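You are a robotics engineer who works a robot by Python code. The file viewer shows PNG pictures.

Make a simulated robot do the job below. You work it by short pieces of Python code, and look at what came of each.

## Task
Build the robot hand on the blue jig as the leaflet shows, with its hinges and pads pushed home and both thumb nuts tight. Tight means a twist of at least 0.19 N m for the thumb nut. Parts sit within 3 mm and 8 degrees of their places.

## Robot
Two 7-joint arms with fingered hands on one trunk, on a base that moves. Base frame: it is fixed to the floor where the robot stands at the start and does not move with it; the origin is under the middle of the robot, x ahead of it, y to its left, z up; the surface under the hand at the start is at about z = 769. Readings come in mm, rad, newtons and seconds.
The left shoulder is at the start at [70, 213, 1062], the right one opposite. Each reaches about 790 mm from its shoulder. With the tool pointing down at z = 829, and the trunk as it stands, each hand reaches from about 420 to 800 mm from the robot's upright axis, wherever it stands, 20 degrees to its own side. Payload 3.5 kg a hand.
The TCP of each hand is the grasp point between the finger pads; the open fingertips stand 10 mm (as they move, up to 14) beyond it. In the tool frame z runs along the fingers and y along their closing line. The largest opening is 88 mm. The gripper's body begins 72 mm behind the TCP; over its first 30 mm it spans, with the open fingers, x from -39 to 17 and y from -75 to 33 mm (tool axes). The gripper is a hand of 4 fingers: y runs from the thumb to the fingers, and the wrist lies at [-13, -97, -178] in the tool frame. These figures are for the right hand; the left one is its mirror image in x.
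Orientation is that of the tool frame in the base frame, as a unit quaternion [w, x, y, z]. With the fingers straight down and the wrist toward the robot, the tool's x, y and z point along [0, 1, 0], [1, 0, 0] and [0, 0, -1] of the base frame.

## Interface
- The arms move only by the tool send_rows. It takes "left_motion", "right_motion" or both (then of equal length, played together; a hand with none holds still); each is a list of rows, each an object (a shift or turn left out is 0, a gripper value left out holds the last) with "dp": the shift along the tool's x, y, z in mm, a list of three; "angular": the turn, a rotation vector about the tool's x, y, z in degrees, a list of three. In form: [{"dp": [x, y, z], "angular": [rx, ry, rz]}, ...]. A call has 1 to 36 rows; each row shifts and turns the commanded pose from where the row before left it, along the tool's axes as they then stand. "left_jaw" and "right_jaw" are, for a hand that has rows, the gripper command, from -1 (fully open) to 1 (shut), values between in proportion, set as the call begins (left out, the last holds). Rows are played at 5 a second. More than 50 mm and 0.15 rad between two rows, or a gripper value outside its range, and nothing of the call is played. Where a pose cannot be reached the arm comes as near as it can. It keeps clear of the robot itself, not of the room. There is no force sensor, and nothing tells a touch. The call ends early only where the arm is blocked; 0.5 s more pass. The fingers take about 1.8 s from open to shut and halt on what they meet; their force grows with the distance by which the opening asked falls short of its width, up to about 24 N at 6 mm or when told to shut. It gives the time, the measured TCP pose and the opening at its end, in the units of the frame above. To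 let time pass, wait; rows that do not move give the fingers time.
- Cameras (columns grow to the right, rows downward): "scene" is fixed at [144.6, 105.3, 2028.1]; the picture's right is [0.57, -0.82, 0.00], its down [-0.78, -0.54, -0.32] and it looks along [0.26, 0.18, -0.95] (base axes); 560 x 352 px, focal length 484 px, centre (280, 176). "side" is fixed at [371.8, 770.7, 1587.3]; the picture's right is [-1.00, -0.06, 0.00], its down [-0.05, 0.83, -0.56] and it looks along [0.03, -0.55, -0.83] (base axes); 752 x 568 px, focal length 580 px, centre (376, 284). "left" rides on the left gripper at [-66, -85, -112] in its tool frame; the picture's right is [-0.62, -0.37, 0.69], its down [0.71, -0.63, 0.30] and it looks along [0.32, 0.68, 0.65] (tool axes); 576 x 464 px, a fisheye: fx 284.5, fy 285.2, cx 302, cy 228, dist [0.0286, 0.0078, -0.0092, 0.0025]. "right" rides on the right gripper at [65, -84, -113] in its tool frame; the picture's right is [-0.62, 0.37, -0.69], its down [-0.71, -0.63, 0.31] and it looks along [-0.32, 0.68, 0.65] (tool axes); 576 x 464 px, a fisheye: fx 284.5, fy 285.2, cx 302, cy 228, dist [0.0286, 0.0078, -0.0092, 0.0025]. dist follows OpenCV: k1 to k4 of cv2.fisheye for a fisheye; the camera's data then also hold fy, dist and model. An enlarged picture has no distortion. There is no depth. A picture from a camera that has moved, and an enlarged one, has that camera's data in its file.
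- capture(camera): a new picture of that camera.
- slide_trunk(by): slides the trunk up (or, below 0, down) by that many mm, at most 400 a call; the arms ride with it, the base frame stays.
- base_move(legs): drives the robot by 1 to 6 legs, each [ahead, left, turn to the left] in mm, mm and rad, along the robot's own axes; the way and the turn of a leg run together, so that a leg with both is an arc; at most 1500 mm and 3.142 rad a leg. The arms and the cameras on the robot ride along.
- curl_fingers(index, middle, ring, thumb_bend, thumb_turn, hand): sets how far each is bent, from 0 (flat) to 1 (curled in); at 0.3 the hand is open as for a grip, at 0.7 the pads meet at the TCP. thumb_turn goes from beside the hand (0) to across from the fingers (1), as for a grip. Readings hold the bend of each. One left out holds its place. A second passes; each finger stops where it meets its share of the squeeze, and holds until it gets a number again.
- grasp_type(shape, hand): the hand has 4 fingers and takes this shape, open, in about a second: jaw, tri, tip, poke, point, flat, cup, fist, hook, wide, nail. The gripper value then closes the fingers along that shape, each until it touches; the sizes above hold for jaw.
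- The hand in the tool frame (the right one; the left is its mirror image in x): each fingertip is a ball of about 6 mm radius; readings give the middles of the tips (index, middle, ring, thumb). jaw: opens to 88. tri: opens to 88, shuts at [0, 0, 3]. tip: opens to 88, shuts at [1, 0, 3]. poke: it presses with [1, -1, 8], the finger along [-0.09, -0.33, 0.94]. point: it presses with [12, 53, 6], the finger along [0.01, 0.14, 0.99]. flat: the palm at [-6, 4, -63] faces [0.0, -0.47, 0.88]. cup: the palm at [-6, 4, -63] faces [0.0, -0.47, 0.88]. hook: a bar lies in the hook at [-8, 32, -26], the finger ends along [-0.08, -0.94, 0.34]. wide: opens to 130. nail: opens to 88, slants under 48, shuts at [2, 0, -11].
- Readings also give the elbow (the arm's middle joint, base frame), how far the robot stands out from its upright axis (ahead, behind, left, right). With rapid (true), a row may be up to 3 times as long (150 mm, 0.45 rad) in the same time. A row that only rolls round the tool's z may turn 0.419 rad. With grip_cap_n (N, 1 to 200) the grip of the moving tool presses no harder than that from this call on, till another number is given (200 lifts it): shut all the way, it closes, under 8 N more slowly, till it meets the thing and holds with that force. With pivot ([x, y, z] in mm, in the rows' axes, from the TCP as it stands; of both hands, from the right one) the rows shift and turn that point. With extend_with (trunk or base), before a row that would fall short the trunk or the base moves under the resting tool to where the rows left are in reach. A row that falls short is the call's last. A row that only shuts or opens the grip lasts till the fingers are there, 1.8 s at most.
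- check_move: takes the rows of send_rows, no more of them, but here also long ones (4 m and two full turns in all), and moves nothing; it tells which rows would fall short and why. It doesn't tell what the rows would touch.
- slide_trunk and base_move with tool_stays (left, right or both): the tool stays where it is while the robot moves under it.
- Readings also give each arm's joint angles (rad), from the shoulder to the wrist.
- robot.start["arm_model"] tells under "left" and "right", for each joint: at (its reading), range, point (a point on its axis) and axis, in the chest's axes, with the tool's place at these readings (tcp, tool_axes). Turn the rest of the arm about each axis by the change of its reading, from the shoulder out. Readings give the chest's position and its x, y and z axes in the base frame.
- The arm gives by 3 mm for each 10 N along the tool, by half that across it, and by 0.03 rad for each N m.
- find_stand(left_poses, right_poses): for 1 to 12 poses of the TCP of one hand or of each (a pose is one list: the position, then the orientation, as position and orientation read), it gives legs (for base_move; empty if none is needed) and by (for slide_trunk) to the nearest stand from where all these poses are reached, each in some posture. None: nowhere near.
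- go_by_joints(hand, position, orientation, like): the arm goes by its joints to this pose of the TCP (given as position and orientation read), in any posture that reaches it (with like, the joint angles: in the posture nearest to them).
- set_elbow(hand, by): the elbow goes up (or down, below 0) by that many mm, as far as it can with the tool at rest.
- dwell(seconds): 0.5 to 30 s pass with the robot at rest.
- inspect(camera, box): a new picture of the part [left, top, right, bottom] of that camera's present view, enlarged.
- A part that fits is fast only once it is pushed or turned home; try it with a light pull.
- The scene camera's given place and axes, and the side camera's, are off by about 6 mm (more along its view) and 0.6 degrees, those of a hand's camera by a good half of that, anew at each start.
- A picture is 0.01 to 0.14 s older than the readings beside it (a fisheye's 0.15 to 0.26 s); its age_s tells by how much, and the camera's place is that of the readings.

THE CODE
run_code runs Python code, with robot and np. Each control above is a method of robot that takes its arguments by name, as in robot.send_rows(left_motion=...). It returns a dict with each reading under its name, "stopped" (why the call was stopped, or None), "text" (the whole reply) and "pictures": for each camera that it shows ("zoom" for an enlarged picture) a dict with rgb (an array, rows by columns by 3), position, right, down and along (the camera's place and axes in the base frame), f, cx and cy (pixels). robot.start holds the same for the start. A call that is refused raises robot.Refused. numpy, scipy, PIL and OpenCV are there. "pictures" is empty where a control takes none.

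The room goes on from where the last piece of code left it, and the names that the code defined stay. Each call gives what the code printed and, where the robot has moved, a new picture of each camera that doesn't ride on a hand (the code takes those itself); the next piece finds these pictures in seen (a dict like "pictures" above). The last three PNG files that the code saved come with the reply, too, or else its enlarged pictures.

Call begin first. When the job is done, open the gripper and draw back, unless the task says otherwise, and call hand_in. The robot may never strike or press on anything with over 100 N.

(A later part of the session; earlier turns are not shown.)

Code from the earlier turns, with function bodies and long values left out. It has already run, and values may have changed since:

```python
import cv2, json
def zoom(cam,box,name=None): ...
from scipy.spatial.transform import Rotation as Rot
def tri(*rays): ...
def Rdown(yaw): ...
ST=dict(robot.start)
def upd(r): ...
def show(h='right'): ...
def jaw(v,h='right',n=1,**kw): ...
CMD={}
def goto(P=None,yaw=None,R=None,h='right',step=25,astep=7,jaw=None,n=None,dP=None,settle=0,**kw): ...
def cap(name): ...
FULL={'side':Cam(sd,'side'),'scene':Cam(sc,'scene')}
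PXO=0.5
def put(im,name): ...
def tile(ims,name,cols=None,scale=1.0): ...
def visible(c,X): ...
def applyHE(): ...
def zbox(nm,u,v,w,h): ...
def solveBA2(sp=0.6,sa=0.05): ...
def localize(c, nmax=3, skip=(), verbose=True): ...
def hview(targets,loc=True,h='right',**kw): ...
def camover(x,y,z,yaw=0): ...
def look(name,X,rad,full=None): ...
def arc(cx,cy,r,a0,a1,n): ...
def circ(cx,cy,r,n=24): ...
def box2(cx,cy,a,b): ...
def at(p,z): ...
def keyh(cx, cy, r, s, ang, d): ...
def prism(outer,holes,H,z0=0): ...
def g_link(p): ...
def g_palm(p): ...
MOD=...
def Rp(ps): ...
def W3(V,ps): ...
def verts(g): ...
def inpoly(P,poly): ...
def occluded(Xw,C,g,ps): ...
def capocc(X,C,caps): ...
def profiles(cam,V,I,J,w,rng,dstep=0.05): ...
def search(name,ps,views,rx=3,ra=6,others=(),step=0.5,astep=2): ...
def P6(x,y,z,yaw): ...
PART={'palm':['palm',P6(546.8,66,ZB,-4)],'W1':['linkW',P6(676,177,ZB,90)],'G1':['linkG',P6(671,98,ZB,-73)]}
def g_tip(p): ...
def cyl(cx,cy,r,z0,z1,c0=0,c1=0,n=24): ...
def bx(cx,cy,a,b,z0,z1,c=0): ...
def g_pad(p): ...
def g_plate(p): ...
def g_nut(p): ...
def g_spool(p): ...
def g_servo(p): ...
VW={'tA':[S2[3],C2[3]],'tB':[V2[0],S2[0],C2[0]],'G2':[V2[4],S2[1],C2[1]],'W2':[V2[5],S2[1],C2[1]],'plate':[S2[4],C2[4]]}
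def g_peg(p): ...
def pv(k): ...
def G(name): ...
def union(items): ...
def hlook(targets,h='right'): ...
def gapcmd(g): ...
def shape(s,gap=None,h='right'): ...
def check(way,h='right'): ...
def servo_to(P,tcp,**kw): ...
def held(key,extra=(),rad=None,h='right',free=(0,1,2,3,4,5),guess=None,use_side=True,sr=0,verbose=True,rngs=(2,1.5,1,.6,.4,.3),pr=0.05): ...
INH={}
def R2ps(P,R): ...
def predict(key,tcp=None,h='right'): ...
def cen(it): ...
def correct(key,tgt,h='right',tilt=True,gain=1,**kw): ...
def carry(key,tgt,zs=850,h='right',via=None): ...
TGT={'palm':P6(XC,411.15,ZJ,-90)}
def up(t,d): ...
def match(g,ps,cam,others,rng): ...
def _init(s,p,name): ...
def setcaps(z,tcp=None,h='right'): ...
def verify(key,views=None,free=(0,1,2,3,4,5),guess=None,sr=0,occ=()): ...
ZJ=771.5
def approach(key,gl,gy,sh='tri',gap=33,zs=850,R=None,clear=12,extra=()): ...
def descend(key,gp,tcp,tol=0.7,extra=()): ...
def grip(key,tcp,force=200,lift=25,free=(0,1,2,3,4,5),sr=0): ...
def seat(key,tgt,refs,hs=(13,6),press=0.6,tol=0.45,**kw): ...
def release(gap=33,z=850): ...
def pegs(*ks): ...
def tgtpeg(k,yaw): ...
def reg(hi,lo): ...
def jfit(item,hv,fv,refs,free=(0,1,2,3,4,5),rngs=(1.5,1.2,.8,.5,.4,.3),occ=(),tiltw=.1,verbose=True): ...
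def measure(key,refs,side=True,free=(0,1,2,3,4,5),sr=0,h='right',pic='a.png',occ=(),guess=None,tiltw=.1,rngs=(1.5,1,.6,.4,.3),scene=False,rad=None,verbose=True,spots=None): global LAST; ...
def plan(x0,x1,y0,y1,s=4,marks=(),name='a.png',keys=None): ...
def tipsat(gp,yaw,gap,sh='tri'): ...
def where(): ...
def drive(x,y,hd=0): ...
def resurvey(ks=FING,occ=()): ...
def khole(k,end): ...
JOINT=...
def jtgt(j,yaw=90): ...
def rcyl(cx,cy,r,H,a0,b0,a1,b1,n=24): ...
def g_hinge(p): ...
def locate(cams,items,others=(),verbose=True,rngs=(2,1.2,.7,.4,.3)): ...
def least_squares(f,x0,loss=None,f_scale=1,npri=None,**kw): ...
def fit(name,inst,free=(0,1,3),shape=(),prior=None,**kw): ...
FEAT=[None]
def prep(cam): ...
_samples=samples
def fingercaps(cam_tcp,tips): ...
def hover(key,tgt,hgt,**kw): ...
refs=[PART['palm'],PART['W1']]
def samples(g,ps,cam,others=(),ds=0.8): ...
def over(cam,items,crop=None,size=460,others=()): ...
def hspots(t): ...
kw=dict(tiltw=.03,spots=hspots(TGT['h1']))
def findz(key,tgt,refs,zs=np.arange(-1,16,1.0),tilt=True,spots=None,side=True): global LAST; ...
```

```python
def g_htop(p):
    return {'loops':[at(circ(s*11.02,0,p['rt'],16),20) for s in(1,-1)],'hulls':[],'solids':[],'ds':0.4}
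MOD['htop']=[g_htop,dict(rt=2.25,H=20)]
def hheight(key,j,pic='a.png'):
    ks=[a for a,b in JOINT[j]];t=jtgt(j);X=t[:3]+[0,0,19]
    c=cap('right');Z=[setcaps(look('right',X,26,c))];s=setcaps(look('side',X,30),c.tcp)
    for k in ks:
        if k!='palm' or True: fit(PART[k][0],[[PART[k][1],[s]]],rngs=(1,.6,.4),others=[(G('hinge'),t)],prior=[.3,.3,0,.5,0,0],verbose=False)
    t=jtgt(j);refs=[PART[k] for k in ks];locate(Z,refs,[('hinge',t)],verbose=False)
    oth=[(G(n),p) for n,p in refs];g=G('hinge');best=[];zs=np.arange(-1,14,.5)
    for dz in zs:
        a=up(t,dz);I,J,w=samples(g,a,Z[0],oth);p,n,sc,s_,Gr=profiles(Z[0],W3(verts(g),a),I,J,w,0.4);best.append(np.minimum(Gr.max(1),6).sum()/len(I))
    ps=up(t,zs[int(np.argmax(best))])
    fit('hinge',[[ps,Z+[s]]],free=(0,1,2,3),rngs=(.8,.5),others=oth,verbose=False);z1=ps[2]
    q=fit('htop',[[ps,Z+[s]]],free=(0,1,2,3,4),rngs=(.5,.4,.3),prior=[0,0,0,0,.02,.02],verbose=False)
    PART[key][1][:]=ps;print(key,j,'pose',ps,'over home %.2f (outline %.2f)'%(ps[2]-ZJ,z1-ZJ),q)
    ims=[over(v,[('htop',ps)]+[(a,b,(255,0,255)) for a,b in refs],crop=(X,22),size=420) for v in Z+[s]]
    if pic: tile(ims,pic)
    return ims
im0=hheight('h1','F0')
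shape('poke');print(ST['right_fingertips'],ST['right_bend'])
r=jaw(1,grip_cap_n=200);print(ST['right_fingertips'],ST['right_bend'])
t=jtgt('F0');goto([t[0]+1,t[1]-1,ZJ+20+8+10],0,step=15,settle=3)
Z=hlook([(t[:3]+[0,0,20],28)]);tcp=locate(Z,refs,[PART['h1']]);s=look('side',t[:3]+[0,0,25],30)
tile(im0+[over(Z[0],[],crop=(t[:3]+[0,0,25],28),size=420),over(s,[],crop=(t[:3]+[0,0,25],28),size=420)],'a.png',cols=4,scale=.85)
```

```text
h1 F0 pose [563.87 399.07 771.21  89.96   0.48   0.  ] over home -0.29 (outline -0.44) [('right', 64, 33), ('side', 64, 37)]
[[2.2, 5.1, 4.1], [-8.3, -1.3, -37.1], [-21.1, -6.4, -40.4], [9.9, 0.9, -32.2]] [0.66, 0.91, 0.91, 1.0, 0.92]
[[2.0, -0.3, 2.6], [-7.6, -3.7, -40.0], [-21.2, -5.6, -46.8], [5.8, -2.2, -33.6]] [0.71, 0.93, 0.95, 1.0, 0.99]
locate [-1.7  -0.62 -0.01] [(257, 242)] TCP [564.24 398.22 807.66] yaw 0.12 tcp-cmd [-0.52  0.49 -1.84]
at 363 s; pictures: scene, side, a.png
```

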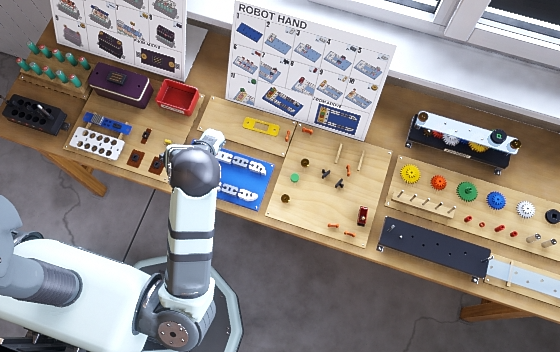

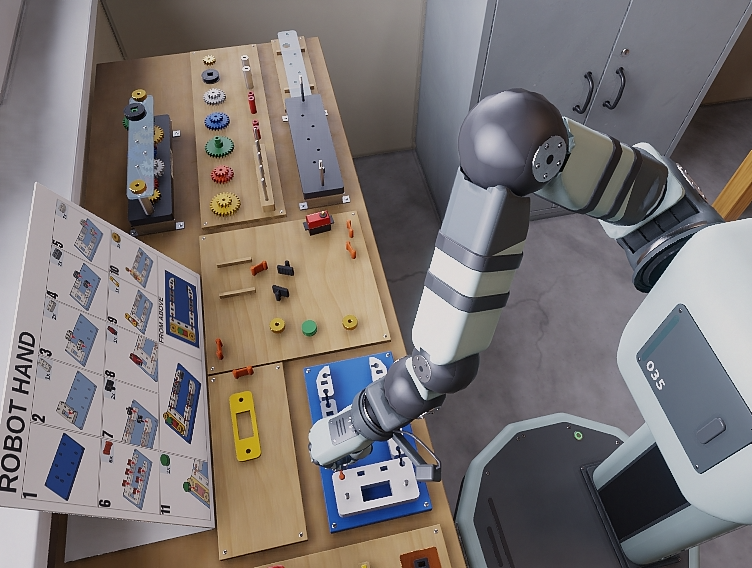

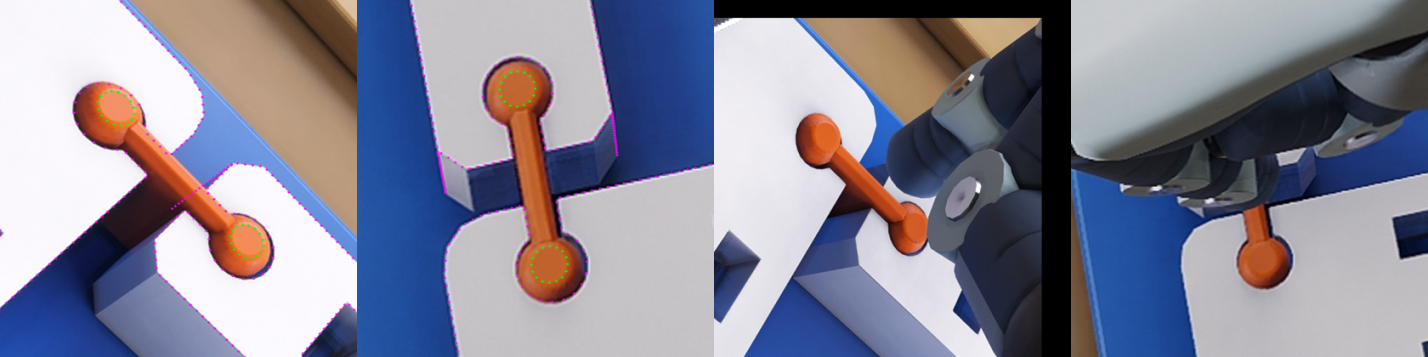

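```python
def tipoff(n=1): return np.array(ST['right_fingertips'][0])
tipL=np.array([1.8,-0.3,2.8])
top=np.r_[PART['h1'][1][:2],ZJ+20]
want=top+[0,0,6]-tcp[1]@tipL
servo_to(want+[0,0,2],tcp)
for d in (2,3,3,2):
    goto(dP=[0,0,-d],step=1.5,settle=3);Z=hlook([(top,28)]);tcp=locate(Z,refs,[PART['h1']],rngs=(3,2,1,.5,.3));print('   ',ST['right_fingertips'][0],'tip centre',tcp[0]+tcp[1]@tipoff()-top)
s=look('side',top,30)
goto(dP=[0,0,25],step=8);goto([540,340,840],0,settle=3)
im=hheight('h1','F0')
tile([over(Z[0],[],crop=(top,22),size=420),over(s,[],crop=(top,22),size=420)]+im,'a.png',scale=.85)
```

```text
locate [-1.2   0.66  0.1 ] [(228, 205)] TCP [564.67 396.1  801.41] yaw 0.13 tcp-cmd [-0.01 -0.69 -0.74]
    [2.1, 0.3, 2.9] tip centre [ 1.1  -0.88  7.01]
locate [ 0.1  -0.87 -0.25] [(225, 187)] TCP [565.65 395.01 798.19] yaw 0.23 tcp-cmd [ 0.97 -1.77 -0.95]
    [1.6, -0.2, 3.1] tip centre [ 1.58 -2.47  3.59]
locate [0.09 0.58 0.29] [(215, 201)] TCP [565.38 395.63 798.25] yaw 0.12 tcp-cmd [ 0.7  -1.15  2.1 ]
    [1.8, -2.1, 2.3] tip centre [-0.57 -1.65  4.42]
note: off by [ 1.32 -0.15  4.35] 0.5 deg
locate [ 0.31  0.63 -0.92] [(223, 203)] TCP [565.51 395.74 797.33] yaw 0.14 tcp-cmd [ 0.84 -1.05  3.19]
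    [1.9, -0.9, 2.8] tip centre [ 0.77 -1.44  3.02]
h1 F0 pose [563.67 399.03 771.88  89.98  -0.2    0.  ] over home 0.38 (outline -0.25) [('right', 64, 61), ('side', 64, 36)]
at 371 s; pictures: scene, side, a.png
```

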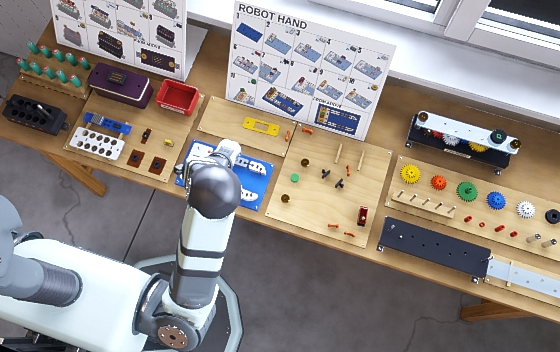

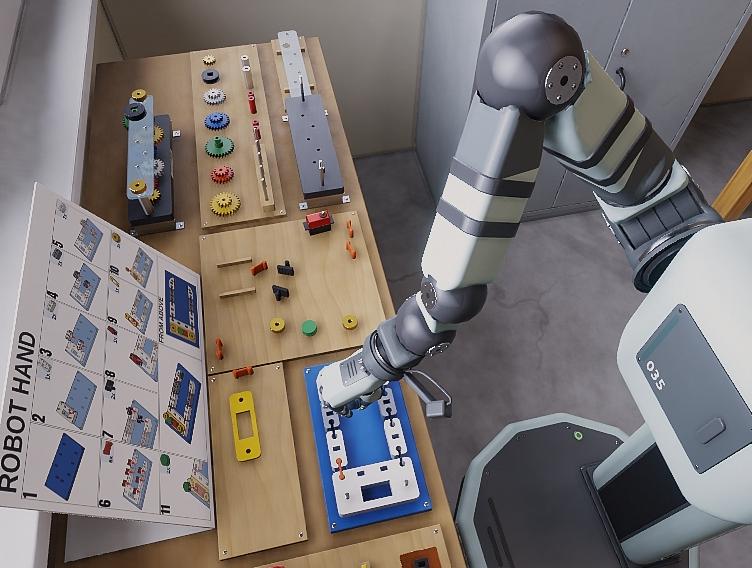

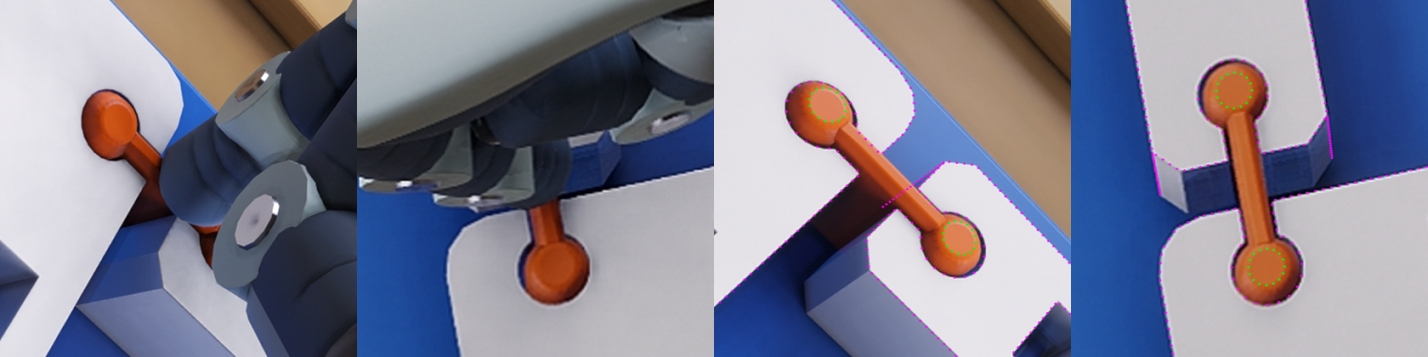

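```python
for k in('h4','h5','h6'):
    ps=PART[k][1].copy();ps[2]+=0.3;fit('htop',[[ps,VW[k][:2]]],free=(0,1,2,3),rngs=(.5,.4,.3),shape=['rt'] if k=='h4' else [])
print({j:round(float(np.linalg.norm(khole(*JOINT[j][0])-khole(*JOINT[j][1]))),2) for j in JOINT},PART['palm'][1],PART['W1'][1])
im=hheight('h1','F0')
z=zoom('scene',[255,85,315,123],'b.png')
Z=hlook([(top,15)]);put(Z[0],'c.png')
```

```text
htop [[637.61, 28.92, 768.72, 22.0, 0.0, 0.0]] [('right', 64, 45), ('side', 64, 35)]
{'rt': 2.14}
htop [[714.53, 171.67, 768.64, 89.79, 0.0, 0.0]] [('right', 64, 62), ('side', 64, 42)]
htop [[682.09, 219.56, 768.64, 4.84, 0.0, 0.0]] [('right', 64, 52), ('side', 64, 38)]
{'F0': 21.92, 'F1': 21.42, 'F2': 22.21, 'N0': 21.42, 'N1': 21.97, 'N2': 22.21} [521.55 410.79 771.5  -90.03   0.     0.  ] [563.84 369.71 771.5   89.82   0.     0.  ]
h1 F0 pose [563.59 399.19 771.9   89.97   0.21   0.  ] over home 0.40 (outline -0.24) [('right', 64, 57), ('side', 64, 47)]
at 371 s; pictures: a.png, b.png, c.png
```

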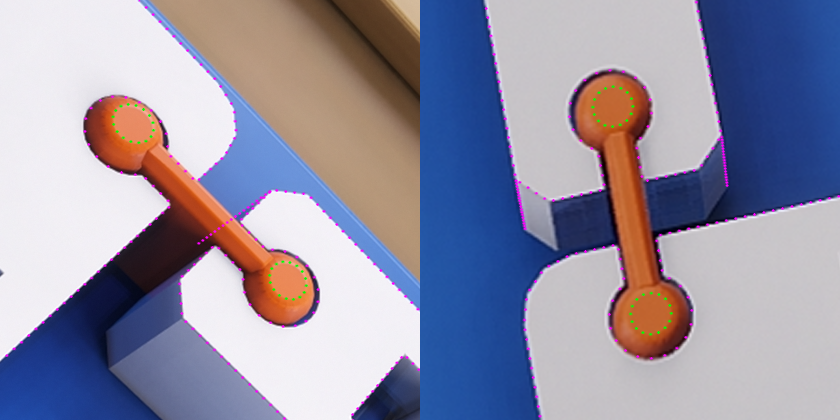

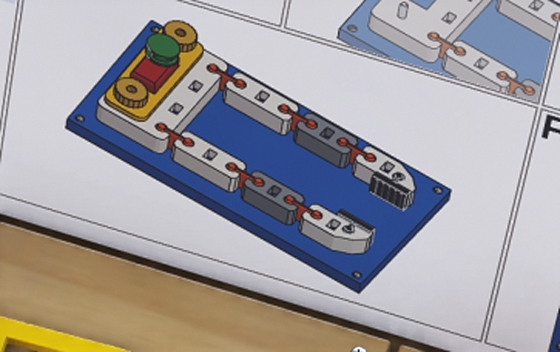

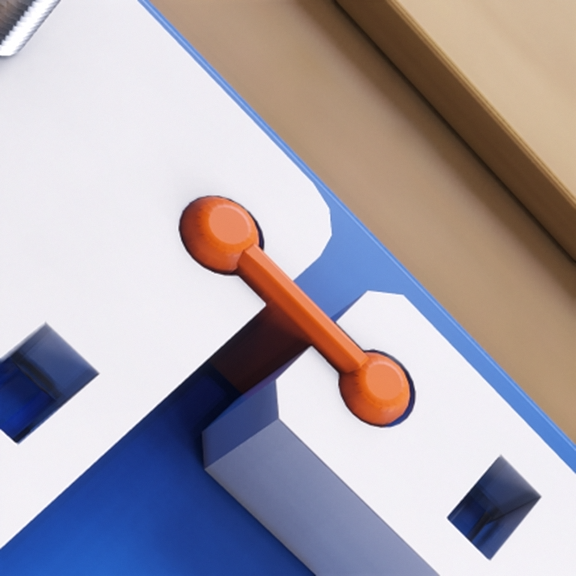

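```python
Fs,Fc=FULL['side'],FULL['scene']
for n,a,b in [('TR',(397,45),(36,182)),('BR',(363,141),(199,263)),('BL',(224,100),(214,528))]:
    print(n,tri(Fc.ray(*a),Fs.ray(*b)))
MOD['htop'][1]['rt']=2.15
def pickhinge(key,gy,gap=16,force=6,gz=17.6):
    gp,tcp,Z=approach(key,[0,0,gz],gy,sh='tip',gap=gap)
    tcp,Z=descend(key,gp,tcp,tol=0.9)
    INH[key]=(tcp[1].T@(PART[key][1][:3]-tcp[0]),tcp[1].T@Rp(PART[key][1]))
    jaw(1,grip_cap_n=force);r=upd(robot.dwell(seconds=1));print(r['right_fingertips'])
    measure(key,[],pic=None,tiltw=.02,rngs=(3,2,1.5,1,.6,.4),verbose=False)
    goto(dP=[0,0,22],step=8,settle=3)
    measure(key,[],pic='b.png',tiltw=.02)
def flip(key):  # the hinge is symmetric: keep its x axis near the tool's +x
    if INH[key][1][0,0]<0: INH[key]=(INH[key][0],INH[key][1]@np.diag([-1,-1,1]))
def insert(key,j,yaw=90):
    flip(key);t=TGT[key]=jtgt(j,yaw);refs=[PART[a] for a,b in JOINT[j]];kw=dict(tiltw=.03,spots=hspots(t),rngs=(2,1.5,1,.6,.4))
    carry(key,up(t,25));ps=measure(key,refs,pic=None,**kw)
    for i in range(3):
        correct(key,up(t,20.7));ps=measure(key,refs,pic='c.png',**kw)
        if np.linalg.norm(ps[:2]-t[:2])<0.8 and abs(ps[3]-t[3])<1.5:break
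    d=t[:2]-ps[:2];goto(dP=[d[0]*.7,d[1]*.7,t[2]+11.5-ps[2]],step=2,settle=3);ps=measure(key,refs,**kw)
    ok=ps[2]-t[2]<14 and np.abs(ps[4:]).max()<4;print('inserted' if ok else 'NOT inserted',ps-t);return ok
def pressat(pts,refs,occ=(),force=22,yaw=0):
    shape('poke');jaw(1,grip_cap_n=200)
    for i,top in enumerate(pts):
        top=np.array(top,float);R=Rdown(yaw);want=top+[0,0,6]-R@tipL
        if i==0: goto([want[0],want[1],None],yaw)
        goto(want+[0,0,8],step=15,settle=3)
        Z=hlook([(top,28)]);tcp=locate(Z,refs,occ,verbose=False);e0=tcp[0]-CMD['right'][0]
        servo_to(want-[0,0,1.5+0.3*force],tcp,step=1.5)
        Z=hlook([(top,28)]);tcp=locate(Z,refs,occ,rngs=(3,2,1,.5,.3),verbose=False)
        print('   press: tip centre',tcp[0]+tcp[1]@tipoff()-top,'force about %.0f N'%((tcp[0]-CMD['right'][0]-e0)[2]/0.3))
        goto(dP=[0,0,18],step=6)
    return Z
def finish(key,j):
    t=jtgt(j);release(gap=16,z=830);view=[t[0]-20,t[1]-58,838];goto(view,0,settle=3);a=hheight(key,j,None)
    if PART[key][1][2]-ZJ>8: tile(a,'a.png');print('still high');return
    refs=[PART[a_] for a_,b in JOINT[j]]
    pressat([np.r_[PART[key][1][:2],ZJ+20]],refs,[PART[key]])
    goto(view,0,step=15,settle=3);b=hheight(key,j,None);tile(a+b,'a.png',scale=.7)
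import builtins
_goto=goto
def goto(*a,**k):
    global print
    print=lambda *x,**y: None if (x and x[0]=='note: off by') else builtins.print(*x,**y)
    try: return _goto(*a,**k)
    finally: print=builtins.print
drive(50,500)
pickhinge('h2',PART['h2'][1][3]-90)
ok=insert('h2','N0')
```

```text
TR (array([ 891.08,   13.61, 1026.66]), [0.09520743716995954, 0.09520743716967864])
BR (array([730.28,  14.32, 798.61]), [3.8919123651560534, 3.8919123651561716])
BL (array([739.32, 433.8 , 765.37]), [2.928487286848116, 2.9284872868484597])
at [ 50.93 500.65   0.01]
every row is in reach
locate [-0.86 -0.55 -0.27] [(90, 86)] TCP [478.02  24.03 806.  ] yaw 14.82 tcp-cmd [ 1.34  0.58 -0.61]
locate [ 0.75 -0.66  0.81] [(99, 93)] TCP [476.76  22.7  804.56] yaw 14.76 tcp-cmd [ 1.43 -0.17  0.35]
locate [-0.14 -1.1   0.44] [(85, 84)] TCP [476.99  23.32 786.16] yaw 14.86 tcp-cmd [ 1.74 -0.31  0.52]
[[0.4, 6.0, 3.4], [-6.8, -2.2, -47.7], [-20.8, -5.5, -53.0], [-0.5, -5.3, 3.5]]
hinge [476.51  22.37 787.96 114.62  -1.12  11.61] cam [-1.36 -1.42  1.11] [-0.04  0.08  0.05] ri82/113 si81/185
   in hand [-0.35  2.14 19.9 ] tcp-cmd [-0.96 -1.43  0.21] gap 0.0
t: 391.2
left_position: [121.5, 1014.0, 1071.6]
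left_orientation: [0.0, 0.598, 0.802, -0.001]
left_finger_gap: 87.7
left_shape: jaw
left_bend: [0.3, 0.3, 0.3, 0.3, 0.97]
left_fingertips: [[-5.1, 49.2, 2.0], [9.3, 50.0, 2.7], [22.5, 49.8, 0.2], [0.4, -50.3, 1.3]]
left_joint angles: [2.964, -0.037, -1.236, 2.007, -0.967, -0.55, -0.442]
left_elbow: [-30.1, 752.3, 1353.9]
right_position: [378.4, 403.8, 850.0]
right_orientation: [0.057, 0.613, 0.786, 0.046]
right_finger_gap: 0.0
right_shape: tip
right_bend: [0.68, 1.0, 1.0, 0.7, 1.0]
right_fingertips: [[0.4, 6.0, 3.4], [-6.8, -2.7, -49.1], [-21.5, 
Traceback (most recent call last):
  File "code58", line 18, in insert
    carry(key,up(t,25));ps=measure(key,refs,pic=None,**kw)
    ~~~~~^^^^^^^^^^^^^^
  File "code30", line 38, in carry
    goto([P[0],P[1],zs],R=R,h=h);goto(P,h=h,step=15,settle=3)
    ~~~~^^^^^^^^^^^^^^^^^^^^^^^^
  File "code58", line 47, in goto
    try: return _goto(*a,**k)
                ~~~~~^^^^^^^^
  File "code13", line 14, in goto
    print(r['text'][:600]); CMD[h]=list(poseT(h)); raise RuntimeError('move stopped')
                                                   ^^^^^^^^^^^^^^^^^^^^^^^^^^^^^^^^^^
RuntimeError: move stopped
at 391 s; pictures: scene, side, b.png
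```

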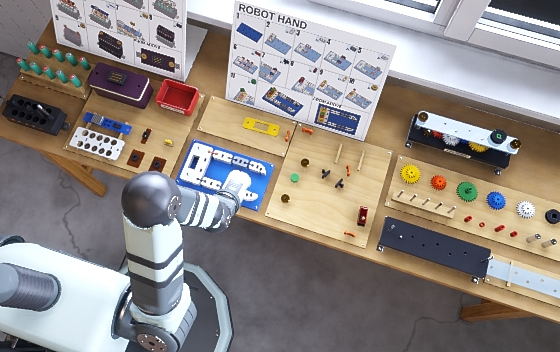

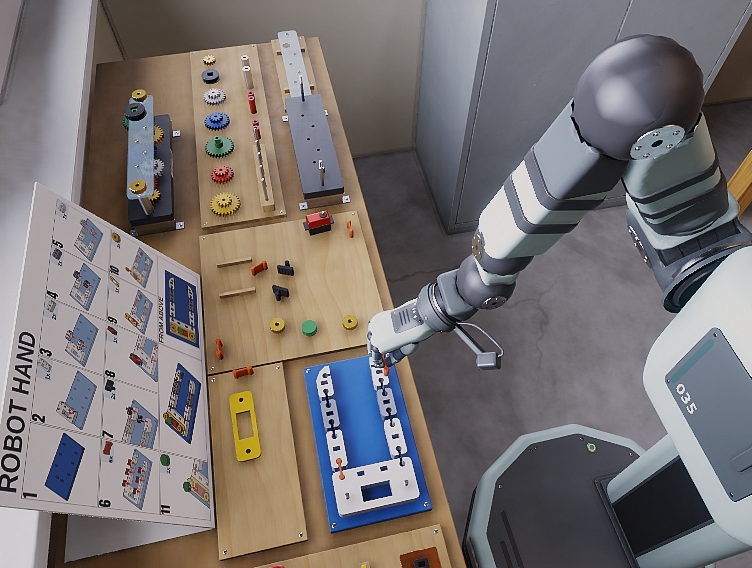

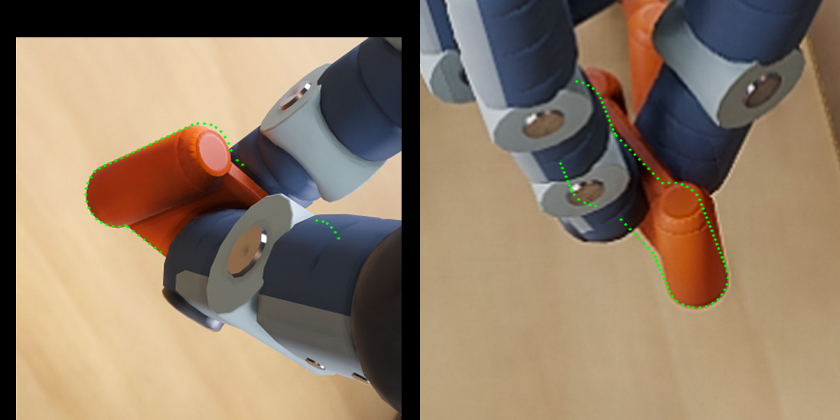

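```python
print(ST['right_joint angles'],ST['right_elbow'],ST['chest position']);show()
def omask(cam,kind):
    r=cam.rgb.astype(np.float32)
    if kind=='orange': a=(r[...,0]-r[...,1])/(r[...,0]+r[...,1]+12);a=np.where(r[...,0]>r[...,2]+15,a,0);return cv2.GaussianBlur(a,(0,0),0.8)-0.27
def ocontour(cam,g,ps,kind='orange',gate=4):
    from skimage import measure as skm
def contourpts(F,stepn=2):
    m=(F>0).astype(np.uint8);cs,_=cv2.findContours(m,cv2.RETR_LIST,cv2.CHAIN_APPROX_NONE)
    cs=[c[::stepn,0] for c in cs if len(c)>25]
    if not cs: return np.zeros((0,2)),np.zeros((0,2))
    P=np.vstack(cs).astype(int);H,W=F.shape;P=P[(P[:,0]>3)&(P[:,1]>3)&(P[:,0]<W-4)&(P[:,1]<H-4)]
    gx=cv2.Sobel(F,cv2.CV_32F,1,0,ksize=3)/8;gy=cv2.Sobel(F,cv2.CV_32F,0,1,ksize=3)/8
    g=np.c_[gx[P[:,1],P[:,0]],gy[P[:,1],P[:,0]]];n=np.linalg.norm(g,axis=1)+1e-9
    return P+PXO-g/n[:,None]*np.clip(F[P[:,1],P[:,0]]/n,0,1.5)[:,None],-g/n[:,None]
def sdf(cam,hulls,ps,P,d=0):
    out=np.full(len(P),1e9)
    for h in hulls:
        uv=cam.proj(W3(h,ps)-d);q=uv[cv2.convexHull(uv.astype(np.float32),returnPoints=False).ravel()]
        e=np.roll(q,-1,0)-q;L=np.linalg.norm(e,axis=1);k=L>1e-3;n=np.c_[e[k,1],-e[k,0]]/L[k,None];q=q[k]
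        n*=np.sign(((q-q.mean(0))*n).sum(1))[:,None]
        out=np.minimum(out,(P@n.T-(q*n).sum(1)).max(1))
    return out
def ofit(item,hv,fv,occ=(),camw=2.0,tiltw=0.01,starts=((0,0,0),),verbose=True,posw=0.05):
    nm,ps=item;g=G(nm);hulls=g['hulls'];X=cen(item)[0];D=[]
    for cam in hv+fv:
        P,N=contourpts(omask(cam,'orange'));sc=cam.f/((X-cam.C)@cam.R[:,2])
        k=sdf(cam,hulls,ps,P)/sc<4;P,N=P[k],N[k]
        if len(P)>260: i=np.linspace(0,len(P)-1,260).astype(int);P,N=P[i],N[i]
        if len(P)<10: continue
        # is the neighbour outside possibly something in front of the part?
        o=P+N*0.6*sc;rays=np.c_[(o[:,0]-cam.cx)/cam.f,(o[:,1]-cam.cy)/cam.fy,np.ones(len(o))]@cam.R.T;far=cam.C+rays*((X-cam.C)@cam.R[:,2]+25)
        near=capocc(far,cam.C,[(a,b,r+2.5) for a,b,r in cam.caps])
        c=cam.rgb[np.clip(o[:,1].astype(int),0,cam.rgb.shape[0]-1),np.clip(o[:,0].astype(int),0,cam.rgb.shape[1]-1)].astype(float)
        bg=(c[:,0]>c[:,2]+12)|((c[:,2]>2.6*c[:,0])&(c[:,2]>90))|((c[:,0]>=c[:,1]+1)&(c[:,0]>120))
        two=(~near)|bg
        if occ:
            Xs=cam.C+rays*((X-cam.C)@cam.R[:,2]);low=np.zeros(len(P),bool)
            if ps[2]<ZJ+18.5:   # partly inside: edges of the holes hide it
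                zt=ZJ+18;Pt=cam.C+rays*((zt-cam.C[2])/rays[:,2])[:,None];loc=(Pt-ps[:3])@Rp(ps)
                low=(np.hypot(np.abs(loc[:,0])-11,loc[:,1])<6)|((np.abs(loc[:,0])<11)&(np.abs(loc[:,1])<3.6))
            two&=~low
        D.append((cam,P,two,sc,cam in hv))
    p0=ps.copy()
    def f(x,raw=False):
        a=p0+x[:6];res=[]
        for cam,P,two,sc,hand in D:
            s=sdf(cam,hulls,a,P,x[6:9] if hand else 0)/sc;res.append(np.where(two|(s>0),s,0.0 if not raw else 0.0))
        if raw: return res
        return np.concatenate(res+[x[:6]*[posw,posw,posw,.005,tiltw,tiltw],x[6:]*camw])
    best=None
    for st in starts:
        x=np.zeros(9);x[3:6]=st
        x[:3]=Rp(p0)@[0,0,15]-Rp(p0+x[:6])@[0,0,15]
        for fs in(1,.4,.15): s=least_squares(f,x,loss='cauchy',f_scale=fs,max_nfev=14,x_scale=[1,1,1,4,4,4,1,1,1]);x=s.x
        if best is None or s.cost<best.cost: best=s
    ps[:]=p0+best.x[:6];d=best.x[6:]
    for c in hv: c.C=c.C+d;c.tcp=(c.tcp[0]+d,c.tcp[1]);c.caps=[(a+d,b+d,r) for a,b,r in c.caps]
    res=[sdf(cam,hulls,ps,P)/sc for cam,P,two,sc,hand in D]
    if verbose: print(nm,ps.round(2),'cam',d,' '.join('%s on%d/%d out%d'%(k[0].name[:2],(np.abs(r[k[2]])<.2).sum(),k[2].sum(),(r>.3).sum()) for k,r in zip(D,res)))
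    for k in D: k[0].dbg=(k[1],k[2])
def hmeasure(key,refs=(),spots=(),pic='a.png',multi=False,scene=False,verbose=True,tiltw=0.01):
    nm,ps=PART[key];c=cap('right');ps[:]=predict(key,c.tcp);X,rad=cen(PART[key])
    Z=[setcaps(look('right',X,rad,c))]+[setcaps(look('right',x,26,c)) for x in spots if visible(c,x)];tcp=Z[0].tcp
    if refs: C0=Z[0].C.copy();tcp=locate(Z,refs,[PART[key]],verbose=False);ps[:3]+=Z[0].C-C0
    fv=[setcaps(look(n,X,rad),tcp) for n in(['side','scene'] if scene else ['side'])]
    ofit(PART[key],Z[:1],fv,occ=refs,camw=2 if refs else 0.4,tiltw=tiltw,starts=[(0,0,0),(8,0,5),(-8,0,5),(8,0,-5),(-8,0,-5)] if multi else [(0,0,0)],verbose=verbose)
    P,R=Z[0].tcp;INH[key]=(R.T@(ps[:3]-P),R.T@Rp(ps))
    if verbose: print('   in hand',INH[key][0],'angles',R2ps(np.zeros(3),Rdown(0)@INH[key][1])[3:],'tcp-cmd',P-CMD['right'][0])
    global LAST;LAST=(Z,fv)
    if pic: tile([over(v,[PART[key]]+[(a,b,(255,0,255)) for a,b in refs],crop=(X,rad*1.15),size=420) for v in Z[:1]+fv],pic)
    return ps
goto([490,270,850],0);drive(50,560)
hmeasure('h2',multi=True)
```

```text
[2.609, -0.122, -0.12, 2.515, -0.117, 0.686, 0.023] [195.3, 391.0, 1301.1] [-89.4, 493.9, 1061.7]
T [475.65 282.84 850.  ] yaw -1.89 tilt [-2.19 -8.12] gap 0.0 t 391.2
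at [ 49.18 561.22   0.01]
hinge [488.69 330.81 834.32  96.15  -0.71   5.41] cam [-0.42  0.38 -0.24] ri on128/160 out0 si on37/58 out4
   in hand [ 1.24 -0.75 15.21] angles [96.31 -0.6   5.37] tcp-cmd [ 0.78 -0.79 -0.46]
at 394 s; pictures: scene, side, a.png
```

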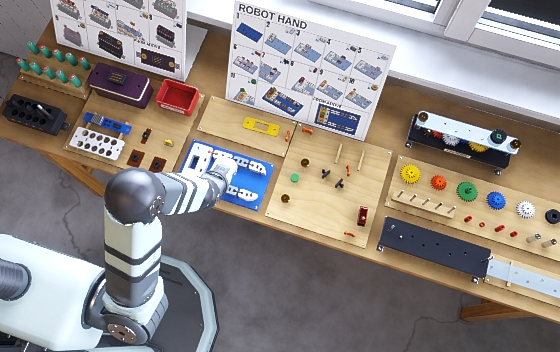

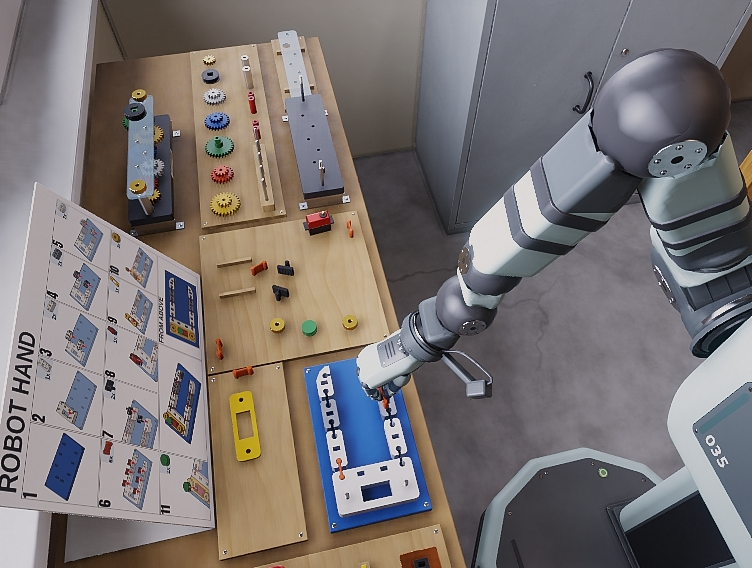

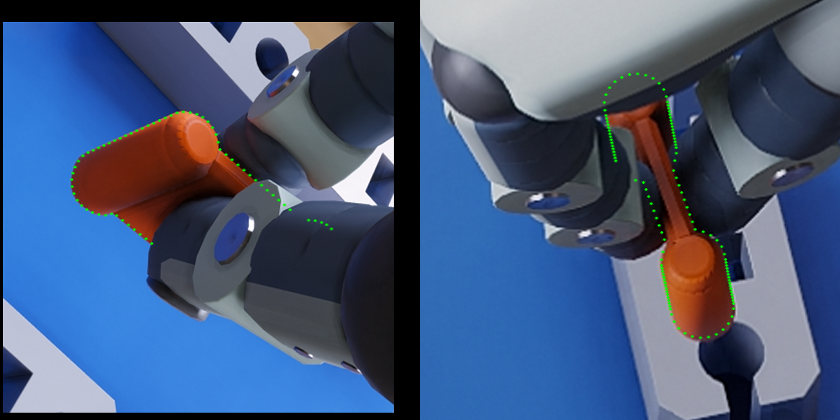

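```python
def pickhinge(key,gy,gap=16,force=6,gz=17.6,R=None):
    gp,tcp,Z=approach(key,[0,0,gz],gy,sh='tip',gap=gap,R=R)
    tcp,Z=descend(key,gp,tcp,tol=0.9)
    ps=PART[key][1];INH[key]=(tcp[1].T@(ps[:3]-tcp[0]),tcp[1].T@Rp(ps));flip(key)
    INH[key]=(INH[key][0]+[0,-1.3,0],Rdown(0).T@Rp(np.array([0,0,0,96,0,5.])))
    jaw(1,grip_cap_n=force);r=upd(robot.dwell(seconds=1));print(r['right_fingertips'])
    goto(dP=[0,0,22],step=6,settle=3)
    hmeasure(key,pic='b.png',multi=True)
def insert(key,j,yaw=90):
    flip(key);t=TGT[key]=jtgt(j,yaw);refs=[PART[a] for a,b in JOINT[j]];kw=dict(refs=refs,spots=hspots(t))
    carry(key,up(t,25));ps=hmeasure(key,pic=None,**kw)
    for i in range(3):
        correct(key,up(t,20.7));ps=hmeasure(key,pic='c.png',**kw)
        if np.linalg.norm(ps[:2]-t[:2])<0.8 and abs(ps[3]-t[3])<2:break
    d=t[:2]-ps[:2];goto(dP=[d[0]*.7,d[1]*.7,t[2]+11.5-ps[2]],step=2,settle=3);ps=hmeasure(key,tiltw=.05,**kw)
    ok=ps[2]-t[2]<14 and np.abs(ps[4:]).max()<4;print('inserted' if ok else 'NOT inserted',ps-t);return ok
drive(-10,580)
ok=insert('h2','N0')
```

```text
at [ -8.2  579.15   0.01]
hinge [478.79 398.02 794.78  89.59  -0.67   0.84] cam [-0.07 -0.22  0.07] ri on119/160 out0 si on25/48 out1
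   in hand [ 0.42  0.01 16.46] angles [96.21 -1.06  6.09] tcp-cmd [-1.42 -0.   -0.53]
hinge [479.17 398.64 792.    90.23   0.12   0.08] cam [-0.06 -0.17  0.05] ri on120/164 out0 si on26/49 out0
   in hand [ 0.46  0.01 16.46] angles [96.33 -0.94  6.12] tcp-cmd [-1.67 -0.41 -0.73]
hinge [479.81 399.96 785.31  90.86  10.4   -1.09] cam [ 0.07  0.17 -0.06] ri on62/80 out0 si on7/15 out10
   in hand [ 2.02  0.81 16.52] angles [96.38  9.34  5.96] tcp-cmd [-2.17 -0.85  1.52]
NOT inserted [ 0.37  0.95 13.81  0.9  10.4  -1.09]
at 402 s; pictures: scene, side, c.png, a.png
```

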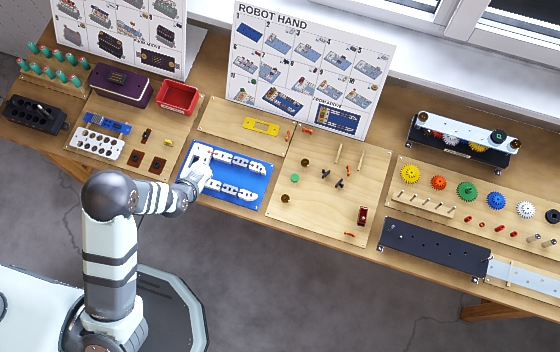

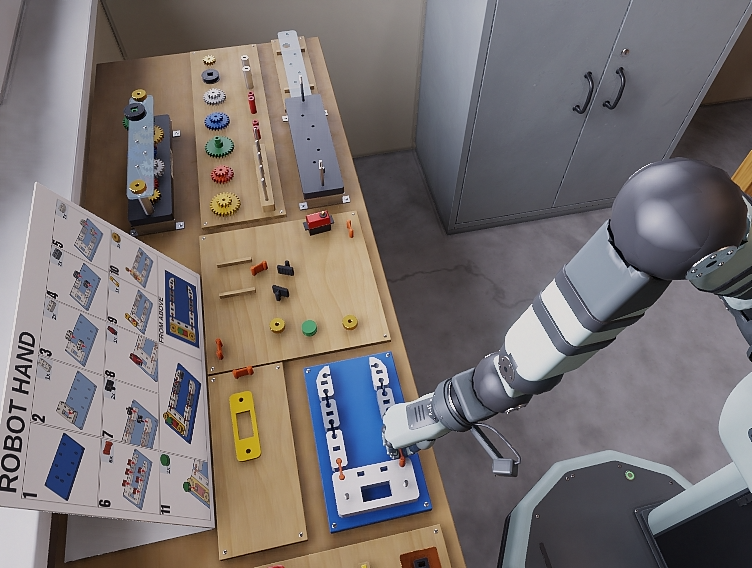

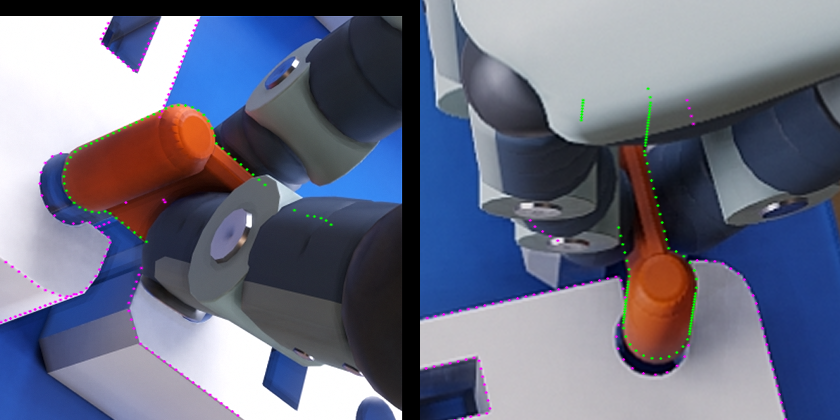

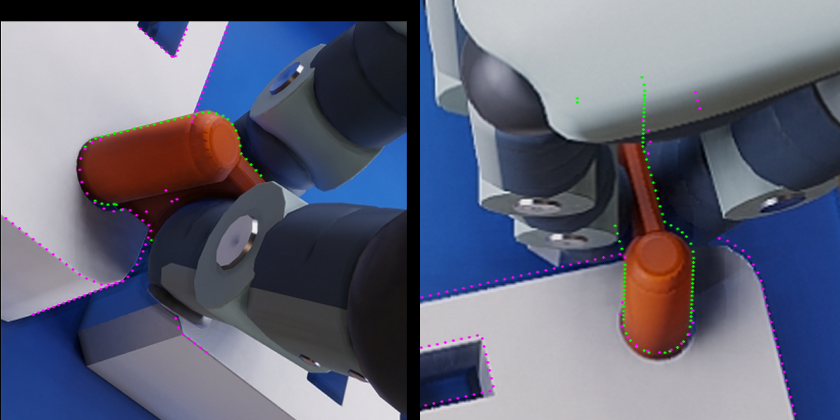

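```python
fit('palm',[[PART['palm'][1],LAST[1]]],rngs=(1.2,.8,.4),others=[(G('hinge'),PART['h2'][1])],prior=[.3,.1,0,.5,0,0])
t=jtgt('N0');refs=[PART['palm'],PART['W2']];kw=dict(refs=refs,spots=hspots(t));print(t)
hmeasure('h2',pic=None,**kw)
correct('h2',up(t,14.5),step=1,astep=2);ps=hmeasure('h2',**kw)
```

```text
palm [[521.64, 411.29, 771.5, -90.4, 0.0, 0.0]] [('side', 522, 512)]
[479.48 399.4  771.5   89.74   0.     0.  ]
hinge [479.9  400.42 785.42  90.23  10.34  -1.48] cam [ 0.03  0.05 -0.02] ri on55/74 out0 si on6/6 out0
   in hand [ 2.12  0.53 16.09] angles [95.76  9.32  5.57] tcp-cmd [-1.77 -0.51  1.24]
hinge [480.98 398.73 783.42  94.35  -7.83   0.35] cam [ 0.02  0.03 -0.01] ri on47/72 out0 si on0/3 out0
   in hand [ 0.73  1.39 17.32] angles [100.63   1.47   5.05] tcp-cmd [-1.06  0.46 -0.45]
at 403 s; pictures: scene, side, a.png
```

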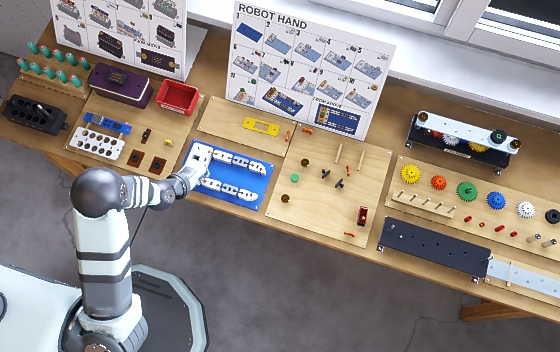

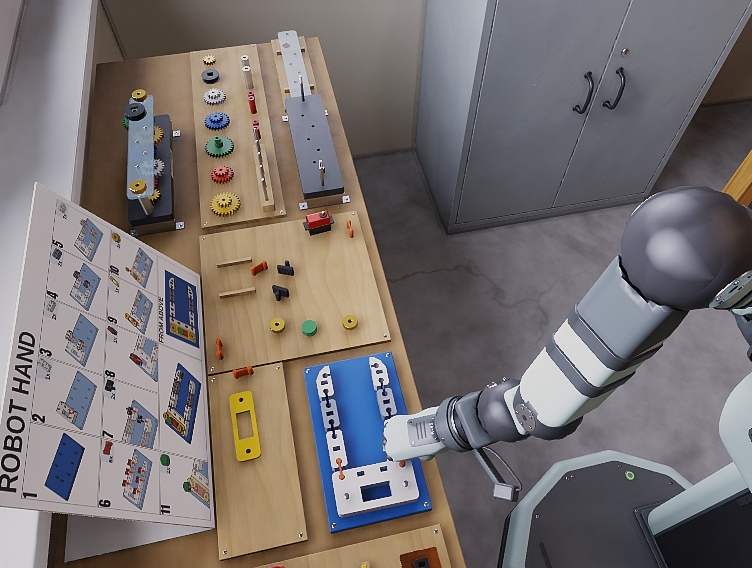

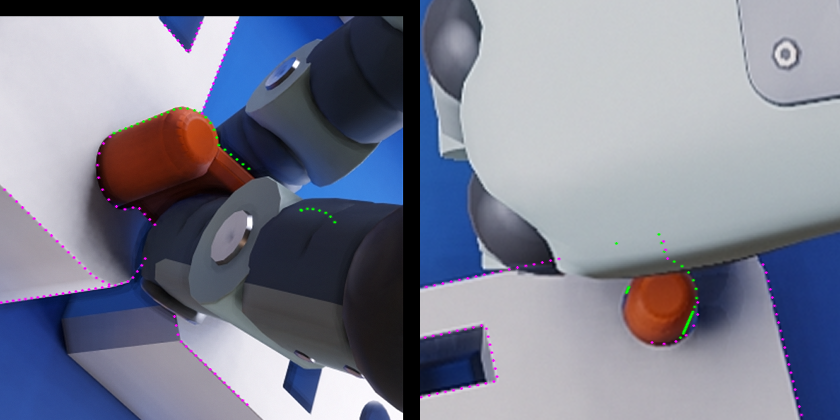

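```python
P,R=CMD['right'];dR=Rot.from_rotvec(np.radians([6,0,0])).as_matrix();pv_=P+R@(INH['h2'][0]+[0,0,-3])
goto(pv_+dR@(P-pv_),R=dR@R,astep=2,settle=2);ps=hmeasure('h2',pic='b.png',**kw)
release(gap=16,z=830);goto([t[0]-20,t[1]-58,838],0,settle=3);a=hheight('h2','N0')
```

```text
hinge [479.51 398.86 784.6   90.14  -3.85  -0.02] cam [ 0.01  0.01 -0.  ] ri on50/75 out0 si on2/5 out0
   in hand [ 0.45  0.59 16.82] angles [96.48 -0.27  4.61] tcp-cmd [-1.7   0.51  0.32]
h2 N0 pose [479.3  399.37 771.67  88.44   0.12   0.  ] over home 0.17 (outline -0.20) [('right', 64, 55), ('side', 64, 51)]
at 410 s; pictures: scene, side, b.png, a.png
```

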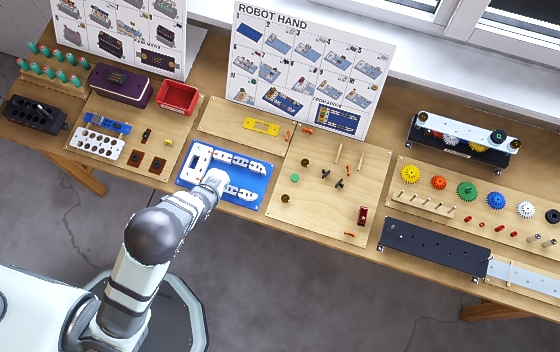

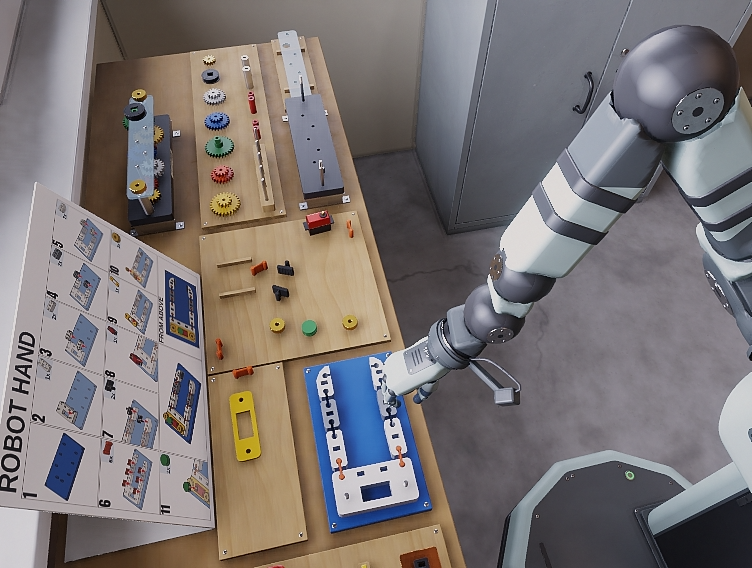

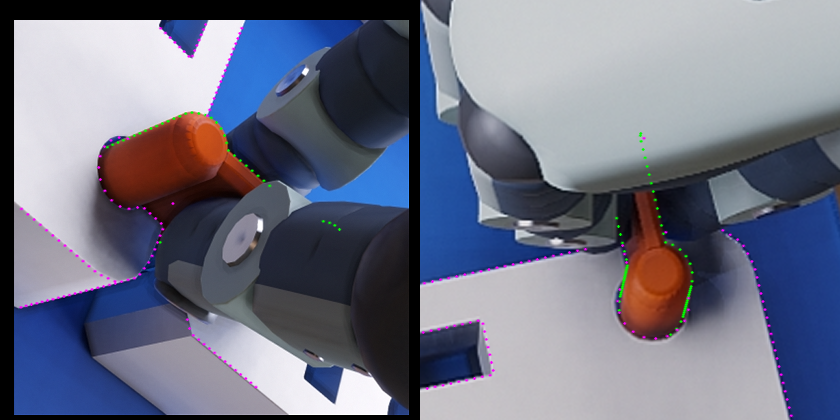

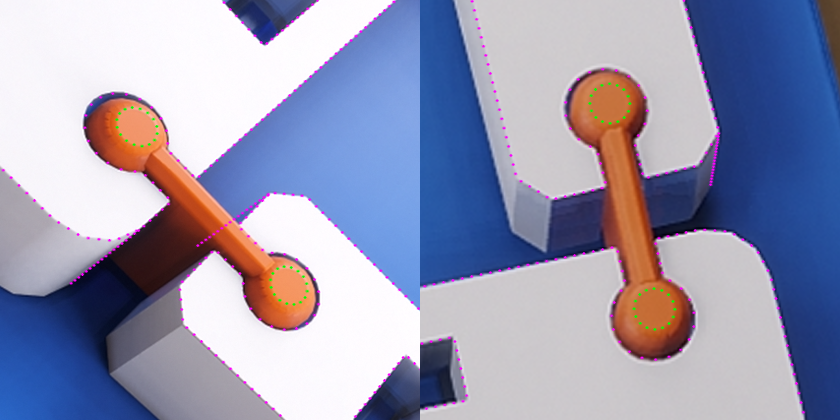

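```python
Z=pressat([np.r_[PART['h2'][1][:2],ZJ+20]],refs,[PART['h2']],force=25)
goto([t[0]-20,t[1]-58,838],0,step=15,settle=3);b=hheight('h2','N0',None)
tile([over(Z[0],[],crop=(t[:3]+[0,0,20],22),size=420)]+b,'a.png')
print({j:round(float(np.linalg.norm(khole(*JOINT[j][0])-khole(*JOINT[j][1]))),2) for j in JOINT},PART['palm'][1],PART['W2'][1])
```

```text
press: tip centre [1.67 0.12 4.13] force about 21 N
h2 N0 pose [479.78 399.23 771.71  90.76   0.12   0.  ] over home 0.21 (outline -0.28) [('right', 64, 55), ('side', 64, 55)]
{'F0': 21.79, 'F1': 21.42, 'F2': 22.21, 'N0': 22.81, 'N1': 21.46, 'N2': 22.21} [521.82 411.16 771.5  -90.72   0.     0.  ] [479.91 369.75 771.5  -90.56   0.     0.  ]
at 421 s; pictures: scene, side, a.png
```

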